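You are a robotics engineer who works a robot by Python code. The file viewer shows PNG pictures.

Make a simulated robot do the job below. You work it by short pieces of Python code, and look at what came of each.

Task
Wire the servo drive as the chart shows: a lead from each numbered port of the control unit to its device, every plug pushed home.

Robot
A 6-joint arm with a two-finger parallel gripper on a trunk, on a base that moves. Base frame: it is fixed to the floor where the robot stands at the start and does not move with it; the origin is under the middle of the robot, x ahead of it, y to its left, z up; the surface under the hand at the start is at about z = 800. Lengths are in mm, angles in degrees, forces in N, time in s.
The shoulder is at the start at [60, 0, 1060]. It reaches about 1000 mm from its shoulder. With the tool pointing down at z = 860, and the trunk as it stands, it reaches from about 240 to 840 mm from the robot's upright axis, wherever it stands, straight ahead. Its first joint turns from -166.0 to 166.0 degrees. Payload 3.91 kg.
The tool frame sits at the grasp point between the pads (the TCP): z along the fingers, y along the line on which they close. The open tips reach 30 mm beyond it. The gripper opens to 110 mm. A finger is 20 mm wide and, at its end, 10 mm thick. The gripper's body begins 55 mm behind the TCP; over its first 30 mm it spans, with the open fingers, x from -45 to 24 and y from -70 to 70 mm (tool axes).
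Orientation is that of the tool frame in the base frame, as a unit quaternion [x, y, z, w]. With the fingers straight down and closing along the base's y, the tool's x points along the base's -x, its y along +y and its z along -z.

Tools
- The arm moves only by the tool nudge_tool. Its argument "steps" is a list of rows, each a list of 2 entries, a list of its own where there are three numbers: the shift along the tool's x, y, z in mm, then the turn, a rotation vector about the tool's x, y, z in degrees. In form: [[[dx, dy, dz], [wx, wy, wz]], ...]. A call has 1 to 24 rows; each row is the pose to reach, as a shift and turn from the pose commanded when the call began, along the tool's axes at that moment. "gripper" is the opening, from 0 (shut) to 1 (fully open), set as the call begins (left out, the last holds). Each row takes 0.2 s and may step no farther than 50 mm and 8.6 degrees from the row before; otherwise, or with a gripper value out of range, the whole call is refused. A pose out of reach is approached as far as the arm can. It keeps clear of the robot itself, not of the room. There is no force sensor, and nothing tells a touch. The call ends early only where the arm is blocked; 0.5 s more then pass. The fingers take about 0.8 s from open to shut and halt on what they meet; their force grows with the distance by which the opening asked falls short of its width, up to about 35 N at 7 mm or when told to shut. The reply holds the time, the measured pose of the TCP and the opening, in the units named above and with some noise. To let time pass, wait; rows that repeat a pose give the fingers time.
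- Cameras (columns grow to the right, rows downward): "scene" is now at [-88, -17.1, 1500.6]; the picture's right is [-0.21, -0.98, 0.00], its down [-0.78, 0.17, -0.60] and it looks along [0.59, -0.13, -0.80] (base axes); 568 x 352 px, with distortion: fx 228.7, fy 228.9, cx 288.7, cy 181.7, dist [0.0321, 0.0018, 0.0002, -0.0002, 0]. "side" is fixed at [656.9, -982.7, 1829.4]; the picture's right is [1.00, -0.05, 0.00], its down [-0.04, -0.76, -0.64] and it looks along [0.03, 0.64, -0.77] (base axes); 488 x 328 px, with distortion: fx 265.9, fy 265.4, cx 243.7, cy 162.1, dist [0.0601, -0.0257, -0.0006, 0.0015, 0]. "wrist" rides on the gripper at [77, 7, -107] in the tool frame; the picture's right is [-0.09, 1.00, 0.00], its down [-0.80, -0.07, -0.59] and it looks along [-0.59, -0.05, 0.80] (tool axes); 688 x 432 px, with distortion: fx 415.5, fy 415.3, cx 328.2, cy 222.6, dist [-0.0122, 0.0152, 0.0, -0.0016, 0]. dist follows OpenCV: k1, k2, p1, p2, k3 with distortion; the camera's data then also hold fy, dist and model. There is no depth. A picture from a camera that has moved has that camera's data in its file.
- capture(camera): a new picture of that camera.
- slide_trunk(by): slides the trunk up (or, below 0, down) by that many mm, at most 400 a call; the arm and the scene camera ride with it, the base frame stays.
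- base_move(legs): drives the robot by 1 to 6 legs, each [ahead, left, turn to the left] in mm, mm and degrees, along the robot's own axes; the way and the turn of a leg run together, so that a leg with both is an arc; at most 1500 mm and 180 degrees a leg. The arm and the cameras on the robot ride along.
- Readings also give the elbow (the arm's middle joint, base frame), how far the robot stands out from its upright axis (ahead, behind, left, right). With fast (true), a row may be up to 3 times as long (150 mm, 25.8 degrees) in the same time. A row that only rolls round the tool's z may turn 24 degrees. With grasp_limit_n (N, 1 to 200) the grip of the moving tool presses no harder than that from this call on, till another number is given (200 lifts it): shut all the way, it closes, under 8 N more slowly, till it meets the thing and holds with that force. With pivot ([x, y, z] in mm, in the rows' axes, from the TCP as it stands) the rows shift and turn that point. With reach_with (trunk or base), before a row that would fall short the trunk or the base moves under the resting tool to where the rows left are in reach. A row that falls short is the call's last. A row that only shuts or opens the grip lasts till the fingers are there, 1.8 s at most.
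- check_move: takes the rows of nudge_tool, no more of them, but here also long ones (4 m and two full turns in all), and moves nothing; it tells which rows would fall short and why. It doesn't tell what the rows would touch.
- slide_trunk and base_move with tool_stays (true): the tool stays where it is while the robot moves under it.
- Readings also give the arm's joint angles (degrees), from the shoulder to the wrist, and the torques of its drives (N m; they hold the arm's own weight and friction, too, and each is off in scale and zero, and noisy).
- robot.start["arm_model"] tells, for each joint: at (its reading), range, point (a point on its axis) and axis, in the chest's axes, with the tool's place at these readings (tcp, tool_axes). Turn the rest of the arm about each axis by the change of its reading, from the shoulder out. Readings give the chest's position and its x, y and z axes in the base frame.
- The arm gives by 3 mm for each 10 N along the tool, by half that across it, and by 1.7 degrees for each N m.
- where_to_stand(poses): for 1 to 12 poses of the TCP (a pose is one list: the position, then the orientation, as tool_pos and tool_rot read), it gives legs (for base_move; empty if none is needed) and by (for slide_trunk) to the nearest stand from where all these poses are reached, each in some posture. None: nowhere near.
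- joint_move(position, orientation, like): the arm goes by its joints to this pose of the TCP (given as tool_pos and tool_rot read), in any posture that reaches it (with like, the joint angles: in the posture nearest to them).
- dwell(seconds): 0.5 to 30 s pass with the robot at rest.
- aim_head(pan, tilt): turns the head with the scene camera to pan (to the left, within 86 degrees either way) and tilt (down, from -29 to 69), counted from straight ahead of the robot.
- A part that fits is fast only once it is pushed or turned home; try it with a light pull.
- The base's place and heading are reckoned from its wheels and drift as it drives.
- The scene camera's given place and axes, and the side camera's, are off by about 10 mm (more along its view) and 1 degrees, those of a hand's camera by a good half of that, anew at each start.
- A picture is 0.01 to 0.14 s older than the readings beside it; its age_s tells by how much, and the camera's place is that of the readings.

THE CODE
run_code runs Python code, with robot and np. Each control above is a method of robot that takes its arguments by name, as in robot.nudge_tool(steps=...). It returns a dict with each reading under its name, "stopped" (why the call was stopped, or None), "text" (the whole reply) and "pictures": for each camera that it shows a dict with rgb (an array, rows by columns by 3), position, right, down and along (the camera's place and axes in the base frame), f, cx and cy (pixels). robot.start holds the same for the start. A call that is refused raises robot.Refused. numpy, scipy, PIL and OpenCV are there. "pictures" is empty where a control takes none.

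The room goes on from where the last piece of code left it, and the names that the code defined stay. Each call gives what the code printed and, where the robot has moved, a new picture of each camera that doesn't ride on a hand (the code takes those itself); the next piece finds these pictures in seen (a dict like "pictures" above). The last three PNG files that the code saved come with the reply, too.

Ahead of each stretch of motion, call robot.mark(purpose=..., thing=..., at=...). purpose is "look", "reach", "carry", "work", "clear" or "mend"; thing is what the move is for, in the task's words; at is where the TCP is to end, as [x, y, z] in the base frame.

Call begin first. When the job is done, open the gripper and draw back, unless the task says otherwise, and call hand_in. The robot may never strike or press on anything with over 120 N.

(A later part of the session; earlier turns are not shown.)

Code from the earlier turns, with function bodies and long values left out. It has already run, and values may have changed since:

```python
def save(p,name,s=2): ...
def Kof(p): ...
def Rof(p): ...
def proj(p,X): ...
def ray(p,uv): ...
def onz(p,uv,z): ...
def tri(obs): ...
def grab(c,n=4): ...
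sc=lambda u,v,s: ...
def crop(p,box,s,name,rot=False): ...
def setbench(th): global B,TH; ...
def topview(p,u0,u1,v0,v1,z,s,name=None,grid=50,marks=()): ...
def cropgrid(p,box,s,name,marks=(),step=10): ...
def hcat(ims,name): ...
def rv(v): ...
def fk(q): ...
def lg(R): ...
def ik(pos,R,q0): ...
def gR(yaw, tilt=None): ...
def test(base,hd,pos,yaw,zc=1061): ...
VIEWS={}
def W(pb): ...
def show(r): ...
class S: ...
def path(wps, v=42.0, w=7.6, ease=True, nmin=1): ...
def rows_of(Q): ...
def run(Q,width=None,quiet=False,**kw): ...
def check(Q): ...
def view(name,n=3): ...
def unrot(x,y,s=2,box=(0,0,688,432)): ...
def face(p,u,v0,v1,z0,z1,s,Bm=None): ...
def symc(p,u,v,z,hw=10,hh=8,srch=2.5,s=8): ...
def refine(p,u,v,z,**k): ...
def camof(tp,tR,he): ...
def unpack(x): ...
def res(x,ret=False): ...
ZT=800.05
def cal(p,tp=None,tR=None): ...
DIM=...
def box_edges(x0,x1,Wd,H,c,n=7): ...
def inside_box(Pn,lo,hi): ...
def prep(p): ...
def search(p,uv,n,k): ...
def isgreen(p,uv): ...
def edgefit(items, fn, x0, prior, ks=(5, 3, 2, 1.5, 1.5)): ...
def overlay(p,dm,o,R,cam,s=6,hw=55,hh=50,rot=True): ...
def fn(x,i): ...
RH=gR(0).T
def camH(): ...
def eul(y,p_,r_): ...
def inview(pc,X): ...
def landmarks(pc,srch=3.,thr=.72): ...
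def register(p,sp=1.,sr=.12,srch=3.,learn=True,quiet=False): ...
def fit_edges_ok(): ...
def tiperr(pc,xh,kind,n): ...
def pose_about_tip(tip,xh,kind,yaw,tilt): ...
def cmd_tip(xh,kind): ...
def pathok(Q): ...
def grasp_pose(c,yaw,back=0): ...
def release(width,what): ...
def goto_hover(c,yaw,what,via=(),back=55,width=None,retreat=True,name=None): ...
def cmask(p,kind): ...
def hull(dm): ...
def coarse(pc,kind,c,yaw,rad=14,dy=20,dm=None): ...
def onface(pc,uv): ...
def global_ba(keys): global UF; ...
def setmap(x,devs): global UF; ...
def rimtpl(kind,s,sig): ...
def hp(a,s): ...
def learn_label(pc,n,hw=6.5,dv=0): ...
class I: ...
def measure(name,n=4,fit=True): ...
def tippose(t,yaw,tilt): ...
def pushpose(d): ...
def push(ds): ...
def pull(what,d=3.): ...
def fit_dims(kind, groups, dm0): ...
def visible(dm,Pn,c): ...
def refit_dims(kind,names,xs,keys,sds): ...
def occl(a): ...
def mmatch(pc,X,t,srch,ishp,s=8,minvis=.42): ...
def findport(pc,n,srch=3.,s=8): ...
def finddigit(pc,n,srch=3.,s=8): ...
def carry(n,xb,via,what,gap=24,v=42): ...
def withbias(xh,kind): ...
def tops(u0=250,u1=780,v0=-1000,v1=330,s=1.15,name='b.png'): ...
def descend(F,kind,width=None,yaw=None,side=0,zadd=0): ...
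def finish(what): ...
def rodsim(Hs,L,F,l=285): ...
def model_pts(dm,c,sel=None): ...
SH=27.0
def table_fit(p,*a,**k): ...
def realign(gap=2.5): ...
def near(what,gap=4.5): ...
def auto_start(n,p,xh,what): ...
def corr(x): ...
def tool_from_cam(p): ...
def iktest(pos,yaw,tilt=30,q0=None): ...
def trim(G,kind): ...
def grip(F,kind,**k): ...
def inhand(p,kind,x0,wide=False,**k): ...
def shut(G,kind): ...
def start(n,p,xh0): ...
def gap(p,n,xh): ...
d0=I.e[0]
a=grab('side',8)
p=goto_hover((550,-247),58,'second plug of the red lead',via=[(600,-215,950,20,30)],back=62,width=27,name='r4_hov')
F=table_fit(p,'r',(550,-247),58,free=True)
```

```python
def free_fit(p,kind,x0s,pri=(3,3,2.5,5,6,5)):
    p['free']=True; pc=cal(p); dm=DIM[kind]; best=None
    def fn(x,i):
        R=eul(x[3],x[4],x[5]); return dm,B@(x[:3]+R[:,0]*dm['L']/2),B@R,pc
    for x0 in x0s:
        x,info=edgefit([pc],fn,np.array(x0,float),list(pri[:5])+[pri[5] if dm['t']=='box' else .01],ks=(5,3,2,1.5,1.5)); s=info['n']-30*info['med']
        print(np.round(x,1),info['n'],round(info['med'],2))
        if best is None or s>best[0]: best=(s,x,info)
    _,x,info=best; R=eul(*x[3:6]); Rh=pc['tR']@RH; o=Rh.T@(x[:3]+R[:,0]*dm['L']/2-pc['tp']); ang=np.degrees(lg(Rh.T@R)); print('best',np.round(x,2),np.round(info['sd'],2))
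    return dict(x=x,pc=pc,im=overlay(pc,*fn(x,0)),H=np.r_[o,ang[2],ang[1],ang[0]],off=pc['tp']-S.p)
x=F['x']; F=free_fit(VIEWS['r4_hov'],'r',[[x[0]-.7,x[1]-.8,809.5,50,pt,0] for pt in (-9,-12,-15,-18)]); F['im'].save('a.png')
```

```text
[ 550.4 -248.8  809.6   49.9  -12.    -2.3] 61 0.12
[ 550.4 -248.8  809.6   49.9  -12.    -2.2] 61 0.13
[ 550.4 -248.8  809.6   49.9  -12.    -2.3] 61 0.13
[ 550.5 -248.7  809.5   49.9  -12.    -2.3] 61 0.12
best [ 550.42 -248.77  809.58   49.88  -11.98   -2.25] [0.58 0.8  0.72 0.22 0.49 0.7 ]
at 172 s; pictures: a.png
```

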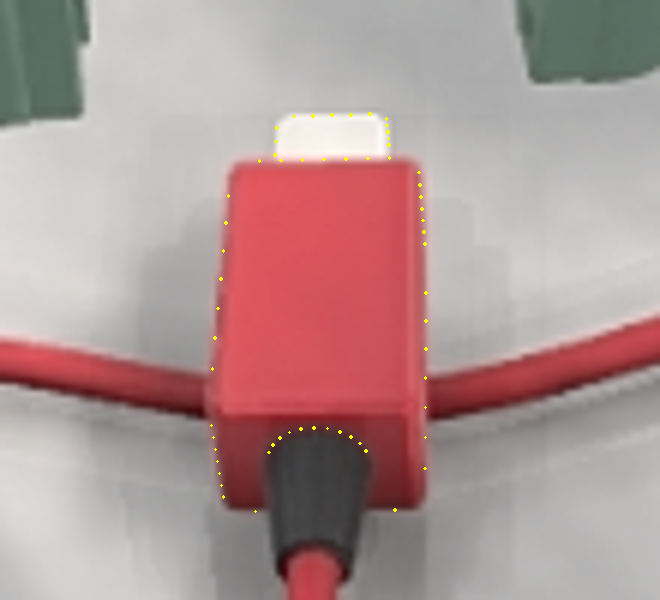

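```python
def descend_free(F,kind,yaw=None,width=None,tilt=None,zh=None):
    x=F['x']; dm=DIM[kind]; yaw=x[3] if yaw is None else yaw; tilt=30-x[4] if tilt is None else tilt
    sh=x[:3]+eul(*x[3:6])[:,0]*dm['L']/2; R=gR(yaw,tilt); zh=-(32.4-dm['H']/2) if zh is None else zh
    g=sh-R@RH@np.array([SH,0,zh]); low=g[2]+(R@np.array([10,0,30.]))[2]
    if low<ZT+1.2: g[2]+=ZT+1.2-low
    print('low corner',low-ZT); g=g-F['off']; z=R[:,2]
    Q=path([(*(g-z*28),yaw,tilt),(*g,yaw,tilt)],v=20,w=6)
    if not pathok(Q): raise RuntimeError('path')
    run(Q,width=width); p=view('op%d'%len(VIEWS),3)
    l=rv([0,0,np.radians(yaw)])[:,1]
    G=free_fit(p,kind,[np.r_[x[:3]+l*a+[0,0,b],x[3:]] for a,b in ((0,0),(1.5,0),(-1.5,0),(0,1.5),(0,-1.5))],pri=(2,2,1.5,3,3,3)); print('in hand (open)',np.round(G['H'],2)); return G
G=descend_free(F,'r'); G['im'].save('b.png')
if 25<G['H'][0]<29.5 and abs(G['H'][1])<4.5 and -28<G['H'][2]<-23:
    xh,im=shut(G,'r'); im.save('a.png'); xb=withbias(xh,'r')
```

```text
low corner 3.1720520093360847
rows 6 end q [-64.  35.  91.  22.  14. -27.] margin [100.  83.  59. 142.  81. 145.] minJ5 14 OK
t 174.1 pos [ 537.4 -254.7  832.6] yaw 50.3 tilt 41.9 w 26.8 q [-63.6, 34.3, 0.0, 90.7, 22.9, 14.4, -27.8] stop None
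op83 cam-derived minus cmd [-1.43 -0.07  1.09] [0.28 0.27 0.24]
[ 549.5 -250.4  810.4   50.7  -10.8   -0.8] 53 0.16
[ 550.6 -248.6  809.8   52.5  -11.2   -1. ] 45 0.24
[ 549.  -251.2  810.7   50.2  -10.6   -2.4] 54 0.18
[ 548.7 -251.4  810.8   50.4  -10.6   -1.9] 53 0.2
[ 549.7 -250.3  810.4   50.7  -10.9   -0.8] 53 0.17
best [ 548.97 -251.17  810.68   50.21  -10.64   -2.38] [0.41 0.43 0.17 0.31 0.22 0.62]
in hand (open) [ 23.34   0.1  -24.48   0.2    1.38  -2.74]
at 174 s; pictures: scene, side, b.png
```

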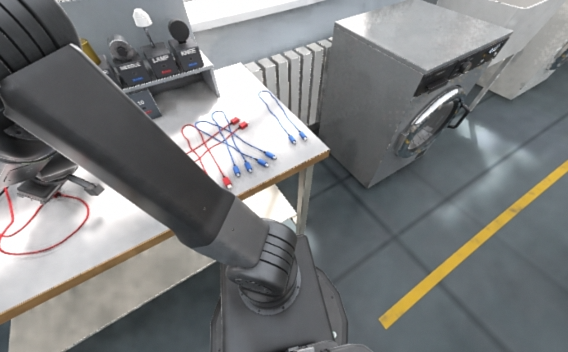

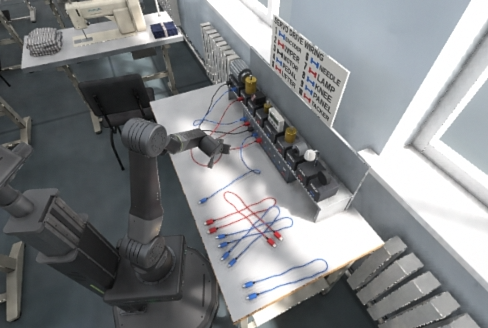

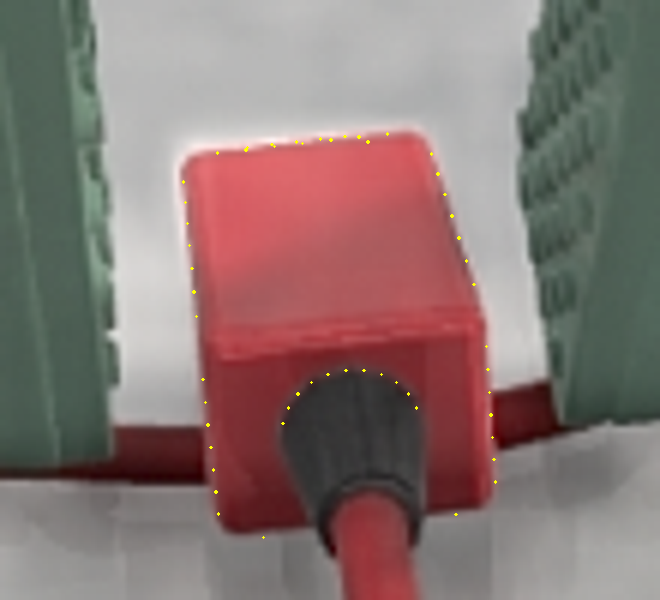

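```python
fw=(S.R@RH)[:,0]; g=S.p-fw*2.5
run([(*g,S.yaw,S.tilt)]); p=view('op%d'%len(VIEWS),3); x=G['x']
G=free_fit(p,'r',[np.r_[x[:3]+[0,0,b],x[3:]] for b in (0,1,-1)],pri=(1,1,.7,3,3,3)); print(G['H'])
assert 24.3<G['H'][0]<29.5
xh,im=shut(G,'r'); xb=withbias(xh,'r'); hcat([G['im'],im],'c.png')
p=carry('WIPER',xb,[(532,-262,875,48,40),(570,-272,960,25,33)],'red lead, second plug to WIPER')
auto_start('WIPER',p,xh,'red lead, push plug home in WIPER')
```

```text
t 174.7 pos [ 535.9 -257.3  831. ] yaw 50.2 tilt 41.9 w 26.8 q [-63.6, 34.0, 0.0, 91.2, 23.2, 14.2, -28.1] stop None
op84 cam-derived minus cmd [-1.64 -0.37  0.9 ] [0.2  0.33 0.24]
[ 549.4 -251.5  810.4   50.4  -10.5   -1.1] 52 0.11
[ 549.2 -251.7  810.5   50.4  -10.5   -1.2] 52 0.11
[ 549.6 -251.3  810.3   50.5  -10.6   -1. ] 52 0.12
best [ 549.22 -251.72  810.49   50.37  -10.45   -1.2 ] [0.47 0.49 0.19 0.22 0.22 0.52]
[ 25.845  -0.394 -24.535   0.34    1.466  -1.527]
t 175.5 pos [ 535.8 -257.4  831.3] yaw 50.3 tilt 41.9 w 15.7 q [-63.7, 34.0, 0.0, 91.2, 23.0, 14.3, -27.9] stop None
sh85 cam-derived minus cmd [-1.77 -0.38  1.17] [0.15 0.38 0.25]
inhand [ 25.96   0.02 -24.65  -0.02   1.6    0.07] tip [ 35.66   0.01 -24.92] n 21 med 0.12 sd [0.56 0.16 0.26 0.29 0.29 0.29]
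rows 10 end q [-63.  42.  54. -22.  63.  48.] margin [ 97.  76.  52. 142.  52. 124.] minJ5 16 OK
t 178.0 pos [ 670.8 -266.6  984.7] yaw 0.3 tilt 29.9 w 15.7 q [-62.8, 41.5, 0.0, 54.2, -21.7, 62.6, 47.6] stop None
pre_WIPER cam-derived minus cmd [-1.6  -2.04  0.19] [0.05 0.21 0.14]
reg [('1d', 0.98), ('2d', 0.98), ('3d', 0.97), ('4d', 0.99), ('5d', 0.98), ('6', 0.92), ('6d', 0.99), ('7', 0.91), ('7d', 0.99), ('8', 0.92), ('8d', 0.99), ('PEDAL', 0.89), ('PEDALd', 0.98), ('PANEL', 0.9), ('PANELd', 0.98), ('WIPER', 0.93), ('WIPERd', 0.98)] max res px 0.32 shift [-1.66  0.51  0.01] [-0.01  0.16  0.02]
inhand [ 26.    -0.   -24.66  -0.01   1.36   0.11] tip [ 35.7   -0.   -24.89] n 21 med 0.08 sd [0.55 0.16 0.26 0.29 0.29 0.29]
tip - port [-27.39  -0.43  -0.01] roll,pitch,yaw [0.03 1.73 0.16] act-cmd [-3.26 -1.53  0.19]
t 178.7 pos [ 690.8 -266.4  982.8] yaw 0.4 tilt 31.5 w 15.7 q [-61.7, 43.3, 0.0, 51.9, -22.3, 61.4, 47.0] stop None
near_WIPER cam-derived minus cmd [-2.74 -2.15 -0.26] [0.16 0.27 0.2 ]
reg [('1d', 0.98), ('2d', 0.98), ('3d', 0.98), ('4d', 0.99), ('5d', 0.98), ('6', 0.91), ('6d', 0.99), ('7', 0.92), ('7d', 0.99), ('8', 0.91), ('PEDAL', 0.84), ('PEDALd', 0.98), ('PANEL', 0.88), ('PANELd', 0.98), ('WIPERd', 0.98)] max res px 0.23 shift [-1.44  0.87  0.12] [0.03 0.18 0.02]
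inhand [ 26.04  -0.03 -24.65  -0.02   1.35   0.14] tip [ 35.73  -0.03 -24.88] n 21 med 0.09 sd [0.55 0.16 0.26 0.29 0.29 0.29]
tip - port [-6.33 -0.71 -0.18] roll,pitch,yaw [0.19 0.08 0.14] act-cmd [-4.18 -1.27 -0.14]
torq [0.01, -26.15, 0.38, -9.38, -1.41, -0.48, -0.01]
tip - port [-6.29 -0.73 -0.17] roll,pitch,yaw [0.19 0.06 0.14] act-cmd [-4.18 -1.27 -0.14]
t 179.8 pos [ 703.7 -266.5  983.9] yaw -0.2 tilt 31.5 w 15.7 q [-61.1, 45.6, 0.0, 47.9, -22.2, 63.2, 46.0] stop None
push_WIPER_11 cam-derived minus cmd [-6.18 -2.69  2.23] [-0.16  0.97 -0.33]
reg [('1d', 0.98), ('2d', 0.98), ('3d', 0.98), ('4d', 0.99), ('5d', 0.99), ('6', 0.9), ('6d', 0.99), ('7', 0.93), ('7d', 0.99), ('PEDAL', 0.82), ('PEDALd', 0.98), ('PANEL', 0.89), ('PANELd', 0.98), ('WIPERd', 0.97)] max res px 0.28 shift [-0.84  1.62 -0.15] [-0.04  0.2   0.05]
inhand [ 26.    -0.05 -24.64  -0.03   1.31   0.18] tip [ 35.7   -0.05 -24.86] n 20 med 0.09 sd [0.55 0.17 0.26 0.29 0.29 0.29]
tip - port [ 7.85 -0.11  0.77] roll,pitch,yaw [-0.21 -0.   -0.36] act-cmd [-7.02 -1.07  2.08]
torq [1.03, -24.67, 0.33, -12.04, -1.95, -2.49, -0.08]
at 180 s; pictures: scene, side, c.png, b.png, a.png
```

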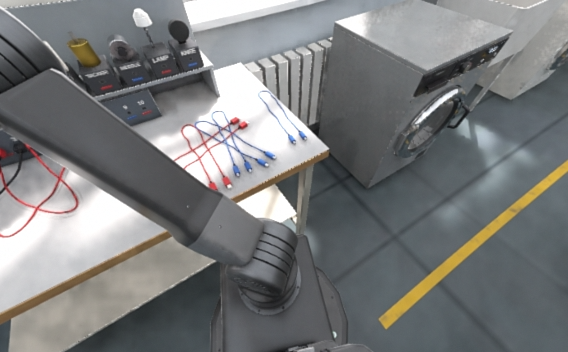

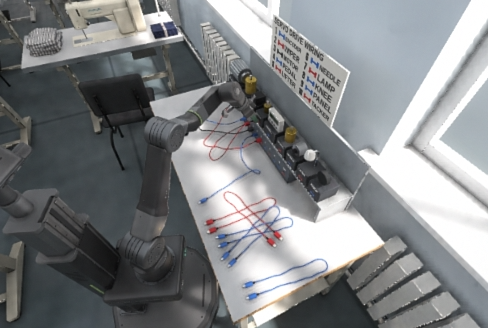

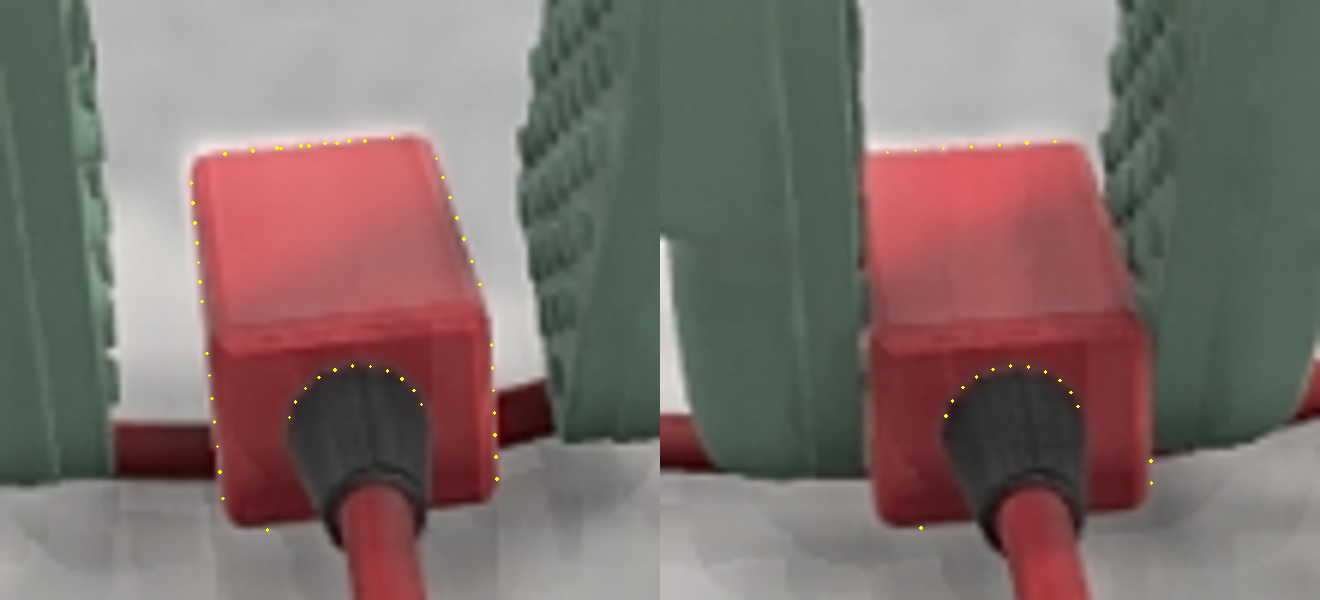

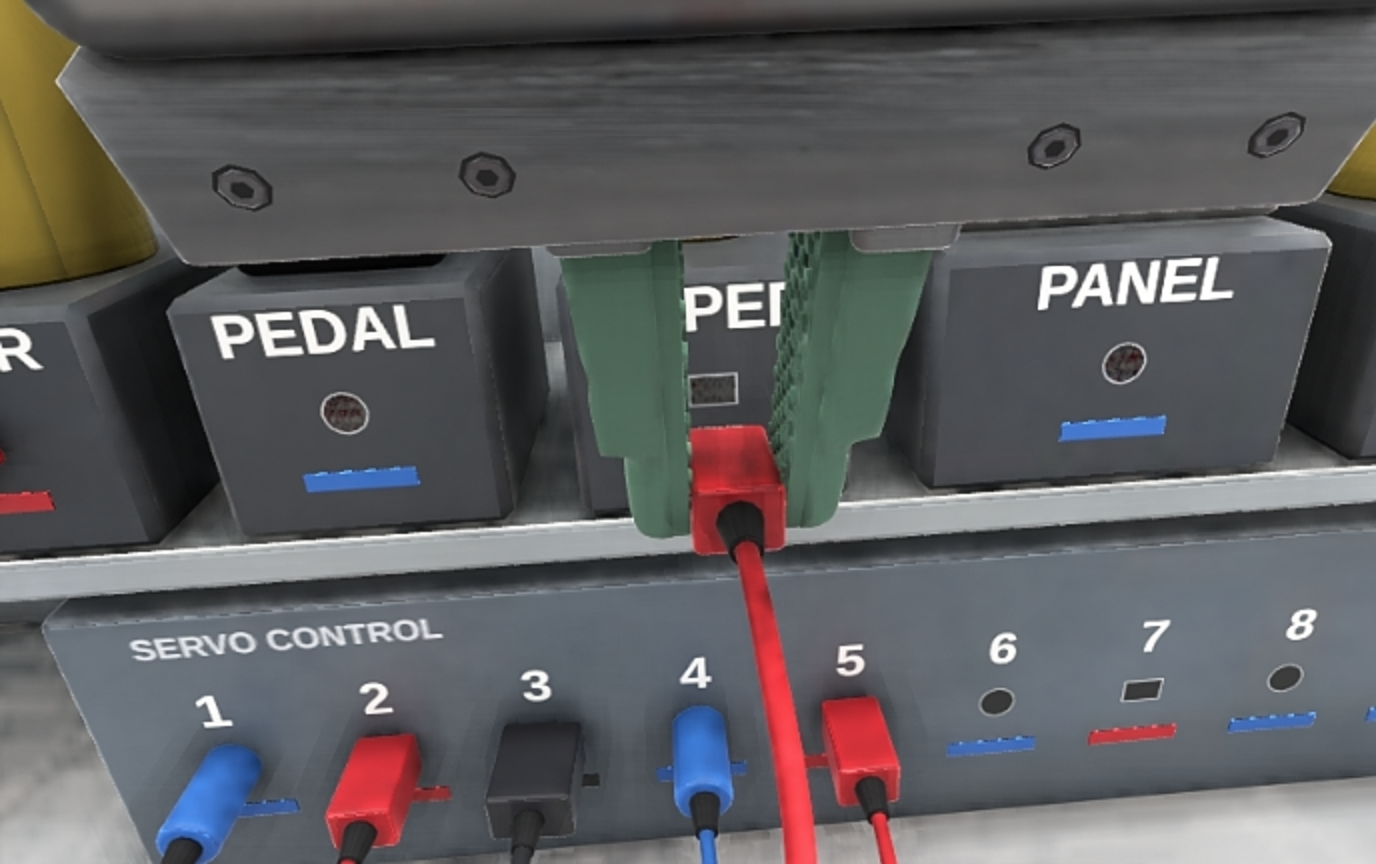

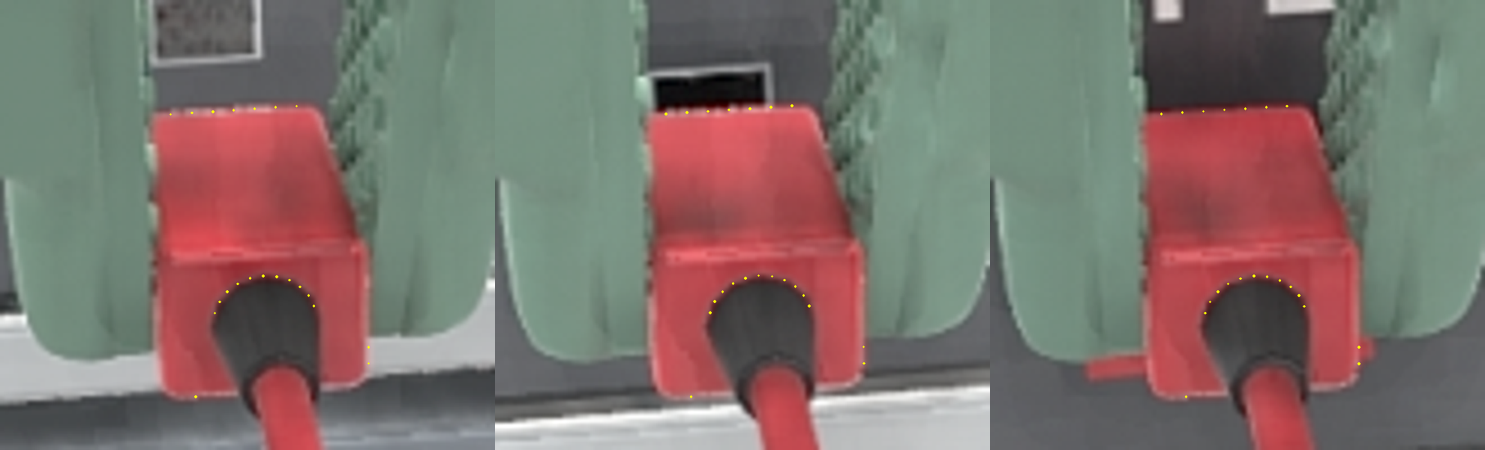

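```python
GAPS={}
def finish(what,top=23):
    if I.e[0]<3: raise RuntimeError('not entered')
    g0=gap(I.p,I.n,I.last); push([16,20,top]); im1=I.im; g1=gap(I.p,I.n,I.last); print('GAP before %.2f after %.2f'%(g0,g1))
    if g1>{'r':.0,'b':-.3}[I.kind]: I.im.save('a.png'); raise RuntimeError('not surely home')
    d=pull(what,d=3.5); hcat([im1,I.im],'a.png'); g2=gap(I.p,I.n,I.last); GAPS[I.n]=(g1,g2); print('GAP pulled %.2f'%g2)
    if d<-.7: raise RuntimeError('came out')
finish('red lead, light pull at WIPER'); tops(v0=-1000,v1=100,s=1.3)
```

```text
t 180.9 pos [ 706.5 -265.4  984.3] yaw -0.2 tilt 31.2 w 15.8 q [-60.8, 46.5, 0.0, 46.5, -21.8, 64.0, 45.3] stop None
push_WIPER_23 cam-derived minus cmd [-15.55  -1.95   4.11] [-0.27  2.11 -0.26]
reg [('1d', 0.98), ('2d', 0.98), ('3d', 0.97), ('4d', 0.99), ('5d', 0.98), ('6', 0.91), ('6d', 0.99), ('7', 0.91), ('7d', 0.99), ('PEDAL', 0.8), ('PEDALd', 0.98), ('PANEL', 0.86), ('PANELd', 0.97), ('WIPERd', 0.95)] max res px 0.26 shift [-1.64  1.01 -0.05] [-0.07  0.19  0.02]
inhand [ 25.54  -0.07 -24.9   -0.02   1.3    0.14] tip [ 35.24  -0.07 -25.12] n 21 med 0.10 sd [0.56 0.17 0.26 0.29 0.29 0.29]
tip - port [9.22 0.21 0.81] roll,pitch,yaw [-0.35  0.24 -0.31] act-cmd [-17.19  -0.94   4.06]
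torq [9.49, -21.32, 0.36, -17.3, -4.74, -6.74, -0.24]
GAP before -0.13 after -0.57
t 182.2 pos [ 706.2 -265.6  984. ] yaw -0.1 tilt 31.9 w 15.5 q [-61.1, 45.2, 0.0, 48.6, -22.5, 62.4, 46.4] stop None
pull_WIPER cam-derived minus cmd [ 0.45 -2.22 -1.  ] [ 0.08 -0.22 -0.32]
reg [('2d', 0.98), ('3d', 0.98), ('4d', 0.99), ('5d', 0.98), ('6', 0.91), ('6d', 0.99), ('7', 0.92), ('7d', 0.99), ('PEDAL', 0.83), ('PEDALd', 0.98), ('PANEL', 0.88), ('PANELd', 0.98), ('WIPERd', 0.96)] max res px 0.26 shift [-1.25  1.29  0.71] [-0.05  0.34  0.07]
inhand [ 25.49  -0.06 -24.93  -0.02   1.23   0.12] tip [ 35.18  -0.06 -25.14] n 21 med 0.07 sd [0.56 0.17 0.26 0.29 0.29 0.29]
tip - port [9.25 0.18 0.88] roll,pitch,yaw [ 0.02 -0.34 -0.33] act-cmd [-0.79 -0.93 -0.29]
torq [-3.74, -26.63, 0.16, -8.46, -0.26, 0.53, -0.09]
PULL moved 0.03
GAP pulled -0.35
at 182 s; pictures: scene, side, a.png, b.png
```

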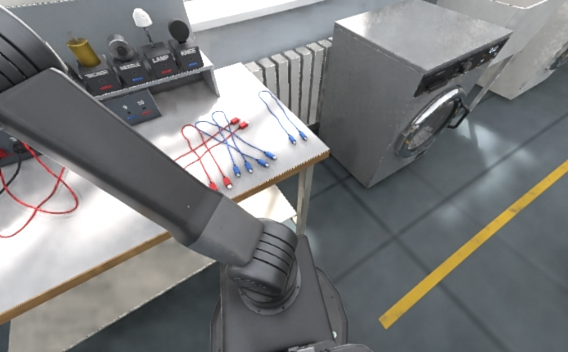

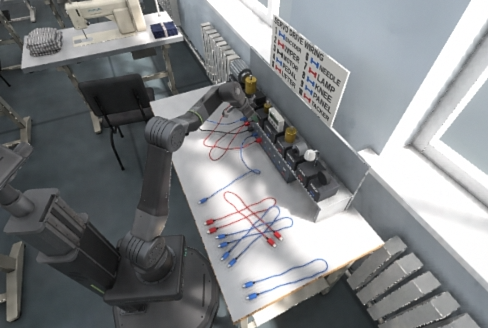

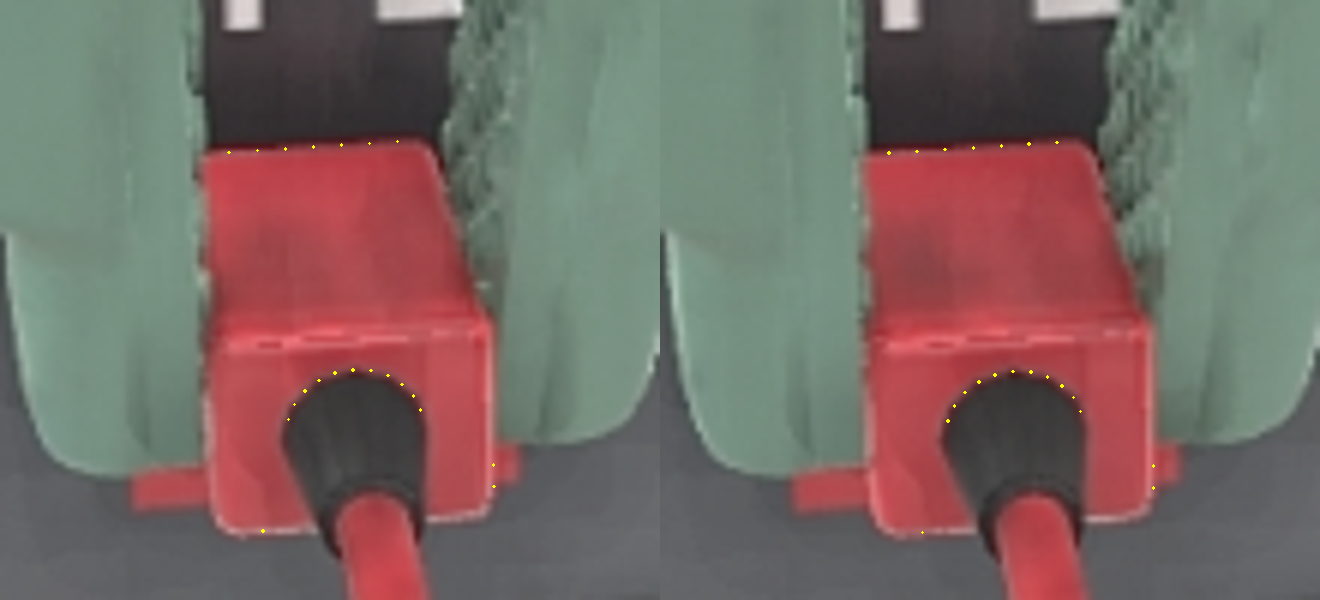

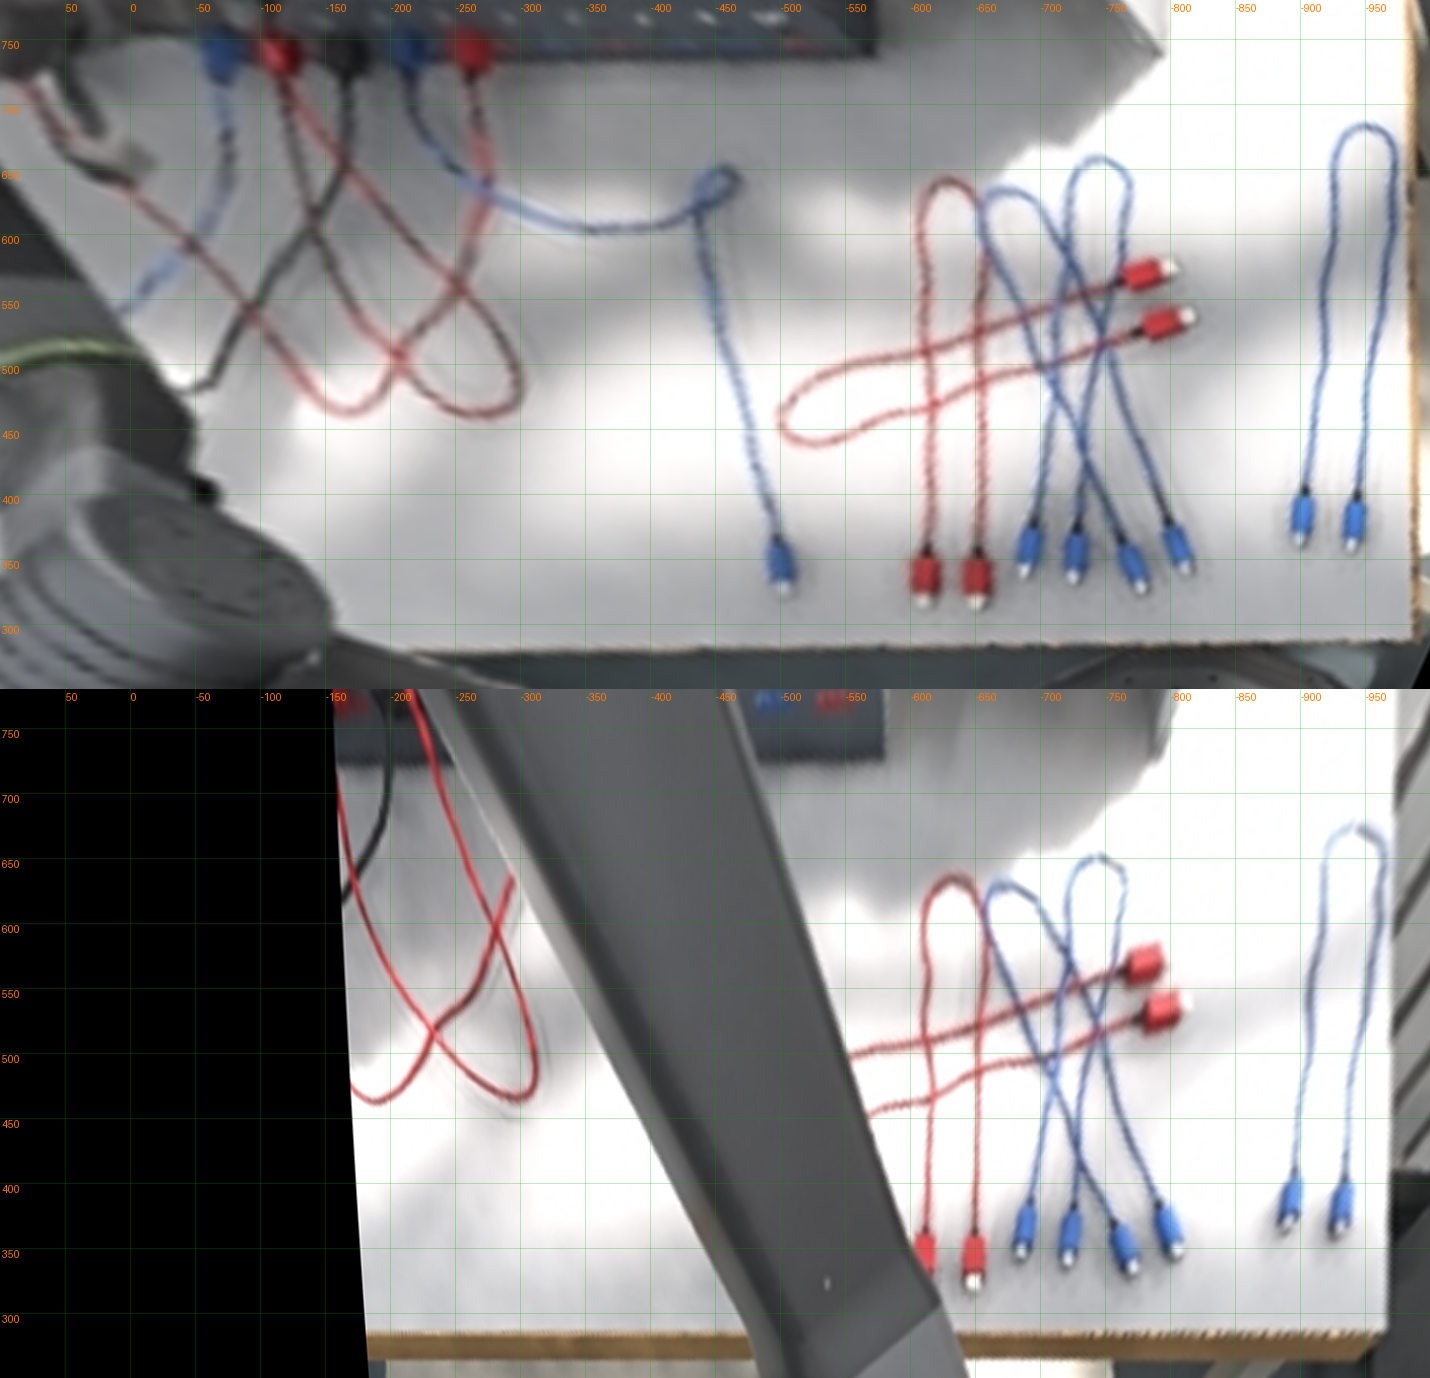

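```python
release(23,'red plug in WIPER')
p=goto_hover((348,-501),191,'second plug of the blue lead in port 4',via=[(580,-320,1040,30,30),(420,-460,950,140,30)],width=27,name='b4_hov')
crop(p,(0,0,688,432),2,'b.png',True)
F=table_fit(p,'b',(348,-501),191); xh=grip(F,'b',yaw=min(F['x'][3],194))
```

```text
rows 28 end q [ -50.   26.   91.    9.   91. -164.] margin [100.  74.  45. 134.  21.   8.] minJ5 56 OK
t 187.5 pos [ 473.3 -401.2 1001.2] yaw 91.7 tilt 30.1 w 27.0 q [-45.7, 15.1, 0.0, 80.9, 28.9, 73.5, -72.9] stop None
t 190.6 pos [ 387.1 -486.8  880.8] yaw -168.7 tilt 30.1 w 27.0 q [-50.3, 26.0, 0.0, 91.6, 8.9, 91.2, -164.3] stop None
b4_hov cam-derived minus cmd [-1.25 -0.26  0.55] [-0.02  0.13  0.13]
plug centre [ 347.96 -499.03  807.45  187.75    0.3     0.  ] n 49 med 0.13 sd [0.62 0.09 0.44 0.26 0.32 0.01]
rows 4 end q [ -51.   28.   99.   11.   82. -163.] margin [113.  90.  53. 153.  26.   9.] minJ5 82 OK
t 191.7 pos [ 361.6 -490.6  832.6] yaw -171.8 tilt 30.4 w 27.0 q [-50.7, 28.0, 0.0, 98.6, 10.6, 82.1, -162.8] stop None
op92 cam-derived minus cmd [ 0.52 -1.12  0.02] [-0.14  0.34  0.2 ]
plug centre [ 347.46 -498.7   807.49  187.79    0.22    0.  ] n 46 med 0.18 sd [0.6  0.06 0.3  0.23 0.27 0.01]
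in hand (open) [ 28.39  -1.25 -24.54  -0.17   0.58  -0.09]
t 192.5 pos [ 361.4 -490.9  832.3] yaw -171.8 tilt 30.0 w 14.7 q [-50.6, 27.9, 0.0, 98.8, 10.8, 81.7, -163.1] stop None
sh93 cam-derived minus cmd [ 0.28 -1.89  0.19] [0.23 0.06 0.33]
inhand [ 28.77  -0.13 -24.03  -0.1   -0.79  -0.  ] tip [ 38.57  -0.15 -23.89] n 23 med 0.21 sd [0.57 0.11 0.25 0.24 0.37 0.3 ]
at 193 s; pictures: scene, side, b.png, a.png
```

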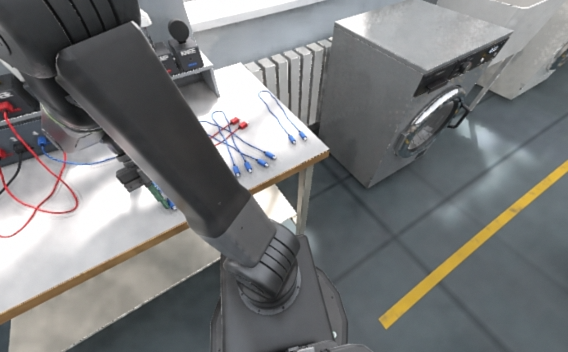

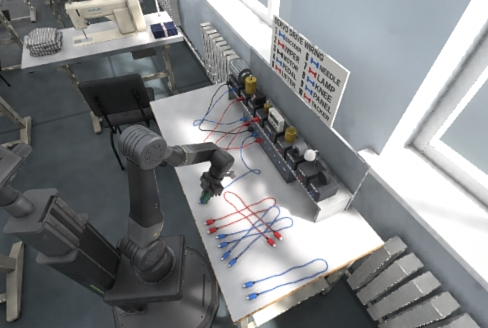

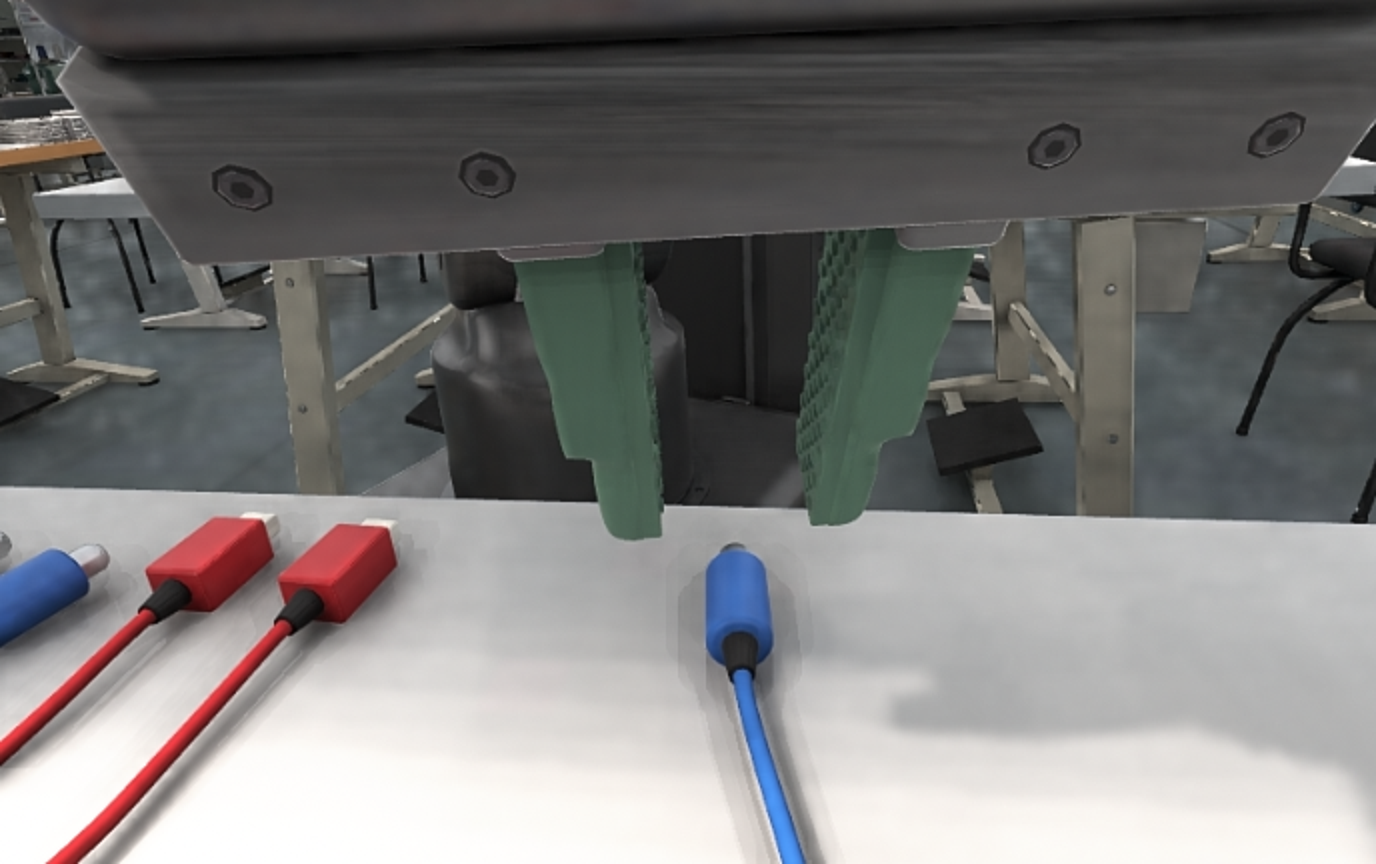

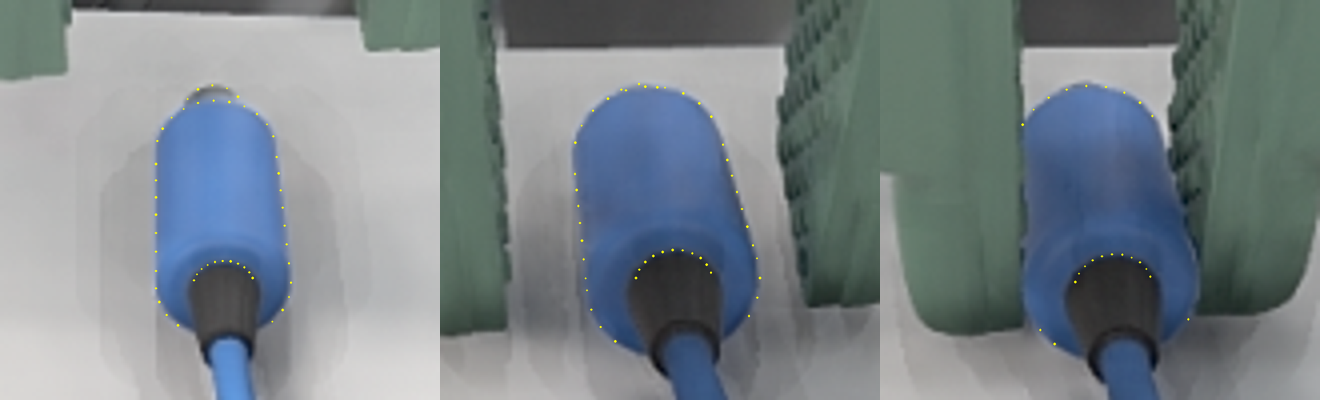

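```python
what='blue lead, second plug to PEDAL'
xb=withbias(xh,'b')
p=carry('PEDAL',xb,[(375,-490,875,178,30),(450,-370,960,110,30),(570,-220,1020,35,30)],what)
auto_start('PEDAL',p,xh,what)
```

```text
rows 27 end q [-69.  51.  38. -23.  71.  51.] margin [ 93.  67.  36. 133.  24.  12.] minJ5 55 OK
t 195.8 pos [ 480.2 -315.5  984.1] yaw 87.1 tilt 30.1 w 14.6 q [-55.6, 20.0, 0.0, 78.1, 26.4, 65.1, -60.3] stop None
t 199.5 pos [ 668.4 -174.2  983.9] yaw 0.6 tilt 29.5 w 14.6 q [-68.7, 50.3, 0.0, 38.8, -22.4, 70.8, 50.7] stop None
pre_PEDAL cam-derived minus cmd [-2.02 -0.52  0.44] [0.15 0.32 0.29]
reg [('1d', 0.98), ('2d', 0.98), ('3d', 0.98), ('4d', 0.99), ('5d', 0.98), ('6', 0.92), ('LIFTERd', 0.98), ('PEDAL', 0.92), ('PEDALd', 0.99), ('WIPERd', 0.98)] max res px 0.25 shift [-0.93  0.46 -0.23] [-0.08  0.16 -0.01]
inhand [ 28.99  -0.19 -23.76  -0.1   -3.4   -0.  ] tip [ 38.77  -0.21 -23.18] n 22 med 0.32 sd [0.57 0.12 0.25 0.24 0.41 0.3 ]
tip - port [-26.95   1.09   0.6 ] roll,pitch,yaw [ 0.07 -2.92  0.27] act-cmd [-2.95 -0.06  0.21]
t 200.8 pos [ 691.7 -174.9  986. ] yaw -0.0 tilt 26.9 w 14.6 q [-66.8, 54.6, 0.0, 29.2, -19.2, 77.0, 46.8] stop None
near_PEDAL cam-derived minus cmd [-0.62 -0.34  1.05] [ 0.29  0.11 -0.05]
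reg [('5d', 0.98), ('LIFTERd', 0.98), ('PEDALd', 0.98), ('WIPERd', 0.97)] max res px 0.17 shift [-2.23  0.24 -0.33] [-0.14  0.12 -0.04]
inhand [ 28.79  -0.11 -23.6   -0.11  -3.62  -0.  ] tip [ 38.57  -0.13 -22.98] n 22 med 0.23 sd [0.57 0.12 0.26 0.24 0.42 0.3 ]
tip - port [-4.96 -0.29  0.91] roll,pitch,yaw [ 0.15 -0.26 -0.23] act-cmd [-2.85 -0.1   0.72]
torq [0.06, -29.39, 0.19, -10.09, -1.23, -0.42, -0.07]
tip - port [-5.16 -0.21  1.12] roll,pitch,yaw [ 0.15 -0.48 -0.23] act-cmd [-2.85 -0.1   0.72]
t 201.9 pos [ 702.7 -175.8  984.2] yaw -0.2 tilt 26.8 w 14.6 q [-66.1, 57.0, 0.0, 24.9, -18.9, 79.0, 45.6] stop None
push_PEDAL_11 cam-derived minus cmd [-6.77 -1.3   1.37] [ 0.01  0.55 -0.2 ]
reg [('1d', 0.98), ('2d', 0.98), ('3d', 0.97), ('4d', 0.99), ('5d', 0.98), ('6', 0.91), ('LIFTERd', 0.99), ('PEDALd', 0.97), ('WIPERd', 0.98)] max res px 0.24 shift [-0.77  0.87  0.34] [-0.1   0.21 -0.06]
inhand [ 28.6   -0.05 -23.48  -0.1   -3.63  -0.  ] tip [ 38.38  -0.07 -22.86] n 22 med 0.13 sd [0.56 0.11 0.25 0.24 0.37 0.3 ]
tip - port [ 6.07 -0.36 -0.33] roll,pitch,yaw [-0.1  -0.19 -0.39] act-cmd [-7.54 -0.43  1.71]
torq [2.14, -29.15, 0.39, -11.27, -2.05, -2.07, -0.06]
at 202 s; pictures: scene, side, b.png, a.png
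```

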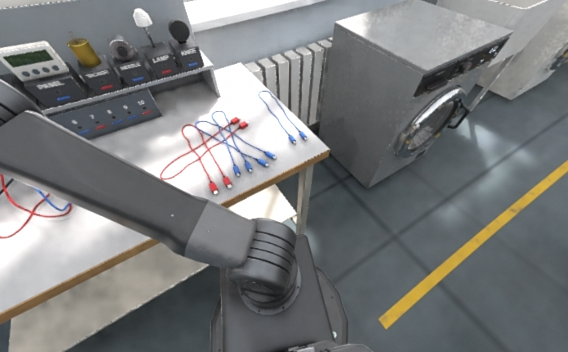

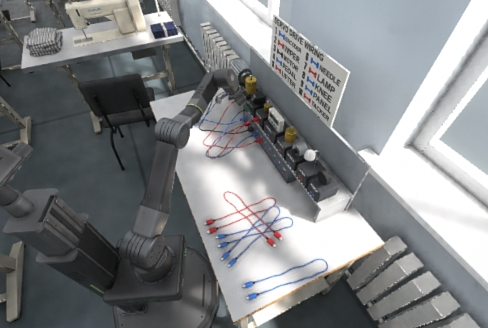

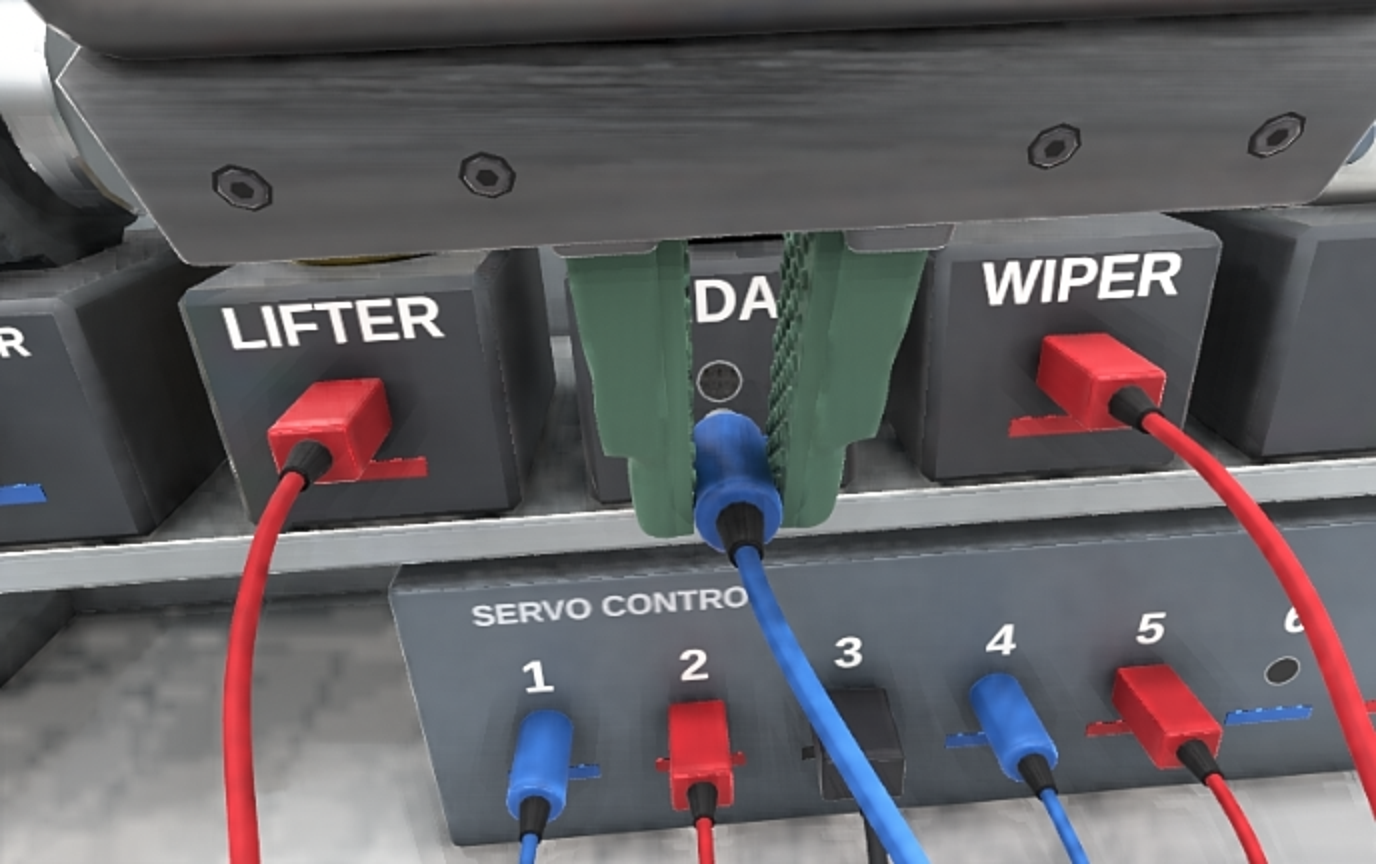

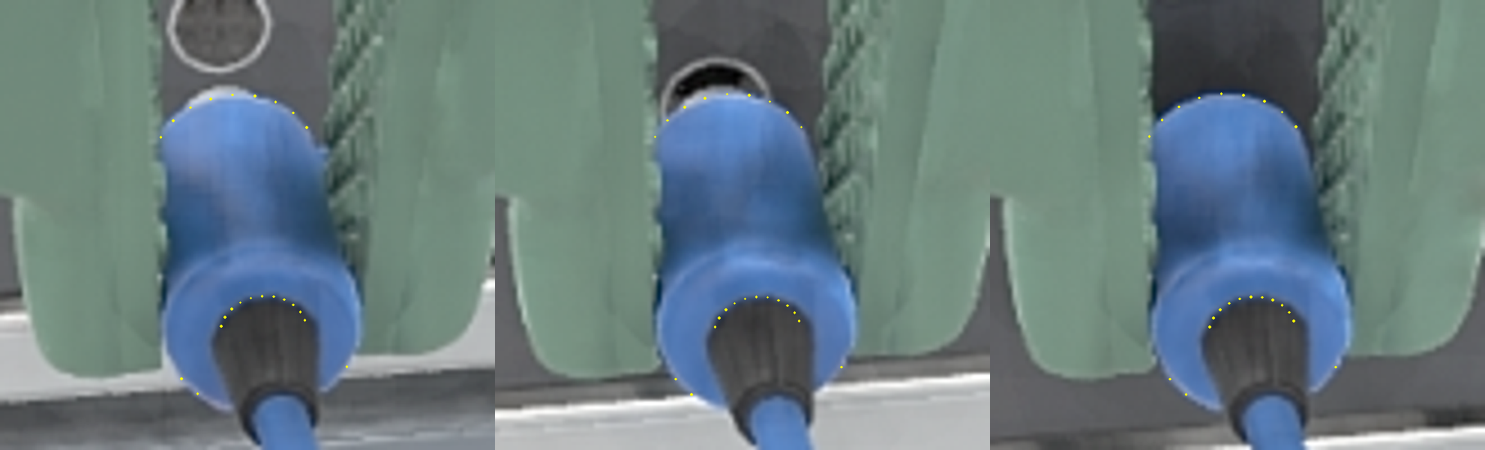

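```python
finish(what,top=21)
```

```text
t 202.7 pos [ 708.  -176.1  984.2] yaw -0.0 tilt 26.8 w 14.6 q [-65.8, 58.4, 0.0, 22.4, -18.9, 80.3, 44.8] stop None
push_PEDAL_21 cam-derived minus cmd [-10.43  -1.33   3.49] [-0.28  1.16 -0.19]
reg [('LIFTERd', 0.99), ('PEDALd', 0.95), ('WIPERd', 0.97)] max res px 0.08 shift [-2.01  0.92 -0.64] [-0.07  0.01  0.02]
inhand [ 28.51  -0.12 -23.48  -0.14  -3.52  -0.  ] tip [ 38.29  -0.14 -22.88] n 22 med 0.19 sd [0.56 0.12 0.25 0.24 0.37 0.3 ]
tip - port [11.   -0.24 -0.33] roll,pitch,yaw [-0.36 -0.44 -0.31] act-cmd [-12.44  -0.41   2.85]
torq [5.68, -27.28, 0.3, -13.98, -2.89, -4.99, -0.21]
GAP before 3.95 after -0.79
t 203.6 pos [ 707.9 -176.5  984.2] yaw 0.0 tilt 26.9 w 14.6 q [-65.9, 57.1, 0.0, 24.6, -18.7, 78.9, 45.3] stop None
pull_PEDAL cam-derived minus cmd [ 2.09 -1.47  0.43] [ 0.34 -0.27 -0.07]
reg [('1d', 0.98), ('2d', 0.98), ('3d', 0.97), ('4d', 0.99), ('5d', 0.97), ('LIFTERd', 0.98), ('PEDALd', 0.96), ('WIPERd', 0.97)] max res px 0.23 shift [-1.85  1.32  0.13] [-0.15  0.25 -0.03]
inhand [ 28.53  -0.11 -23.48  -0.13  -3.57  -0.  ] tip [ 38.31  -0.13 -22.87] n 22 med 0.20 sd [0.56 0.12 0.25 0.24 0.37 0.3 ]
tip - port [10.69 -0.28 -0.34] roll,pitch,yaw [ 0.19 -0.24 -0.24] act-cmd [ 0.24 -0.15  0.56]
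torq [-1.42, -29.94, 0.31, -8.31, -0.48, 0.87, -0.08]
PULL moved -0.31
GAP pulled -0.57
at 204 s; pictures: scene, side, a.png
```

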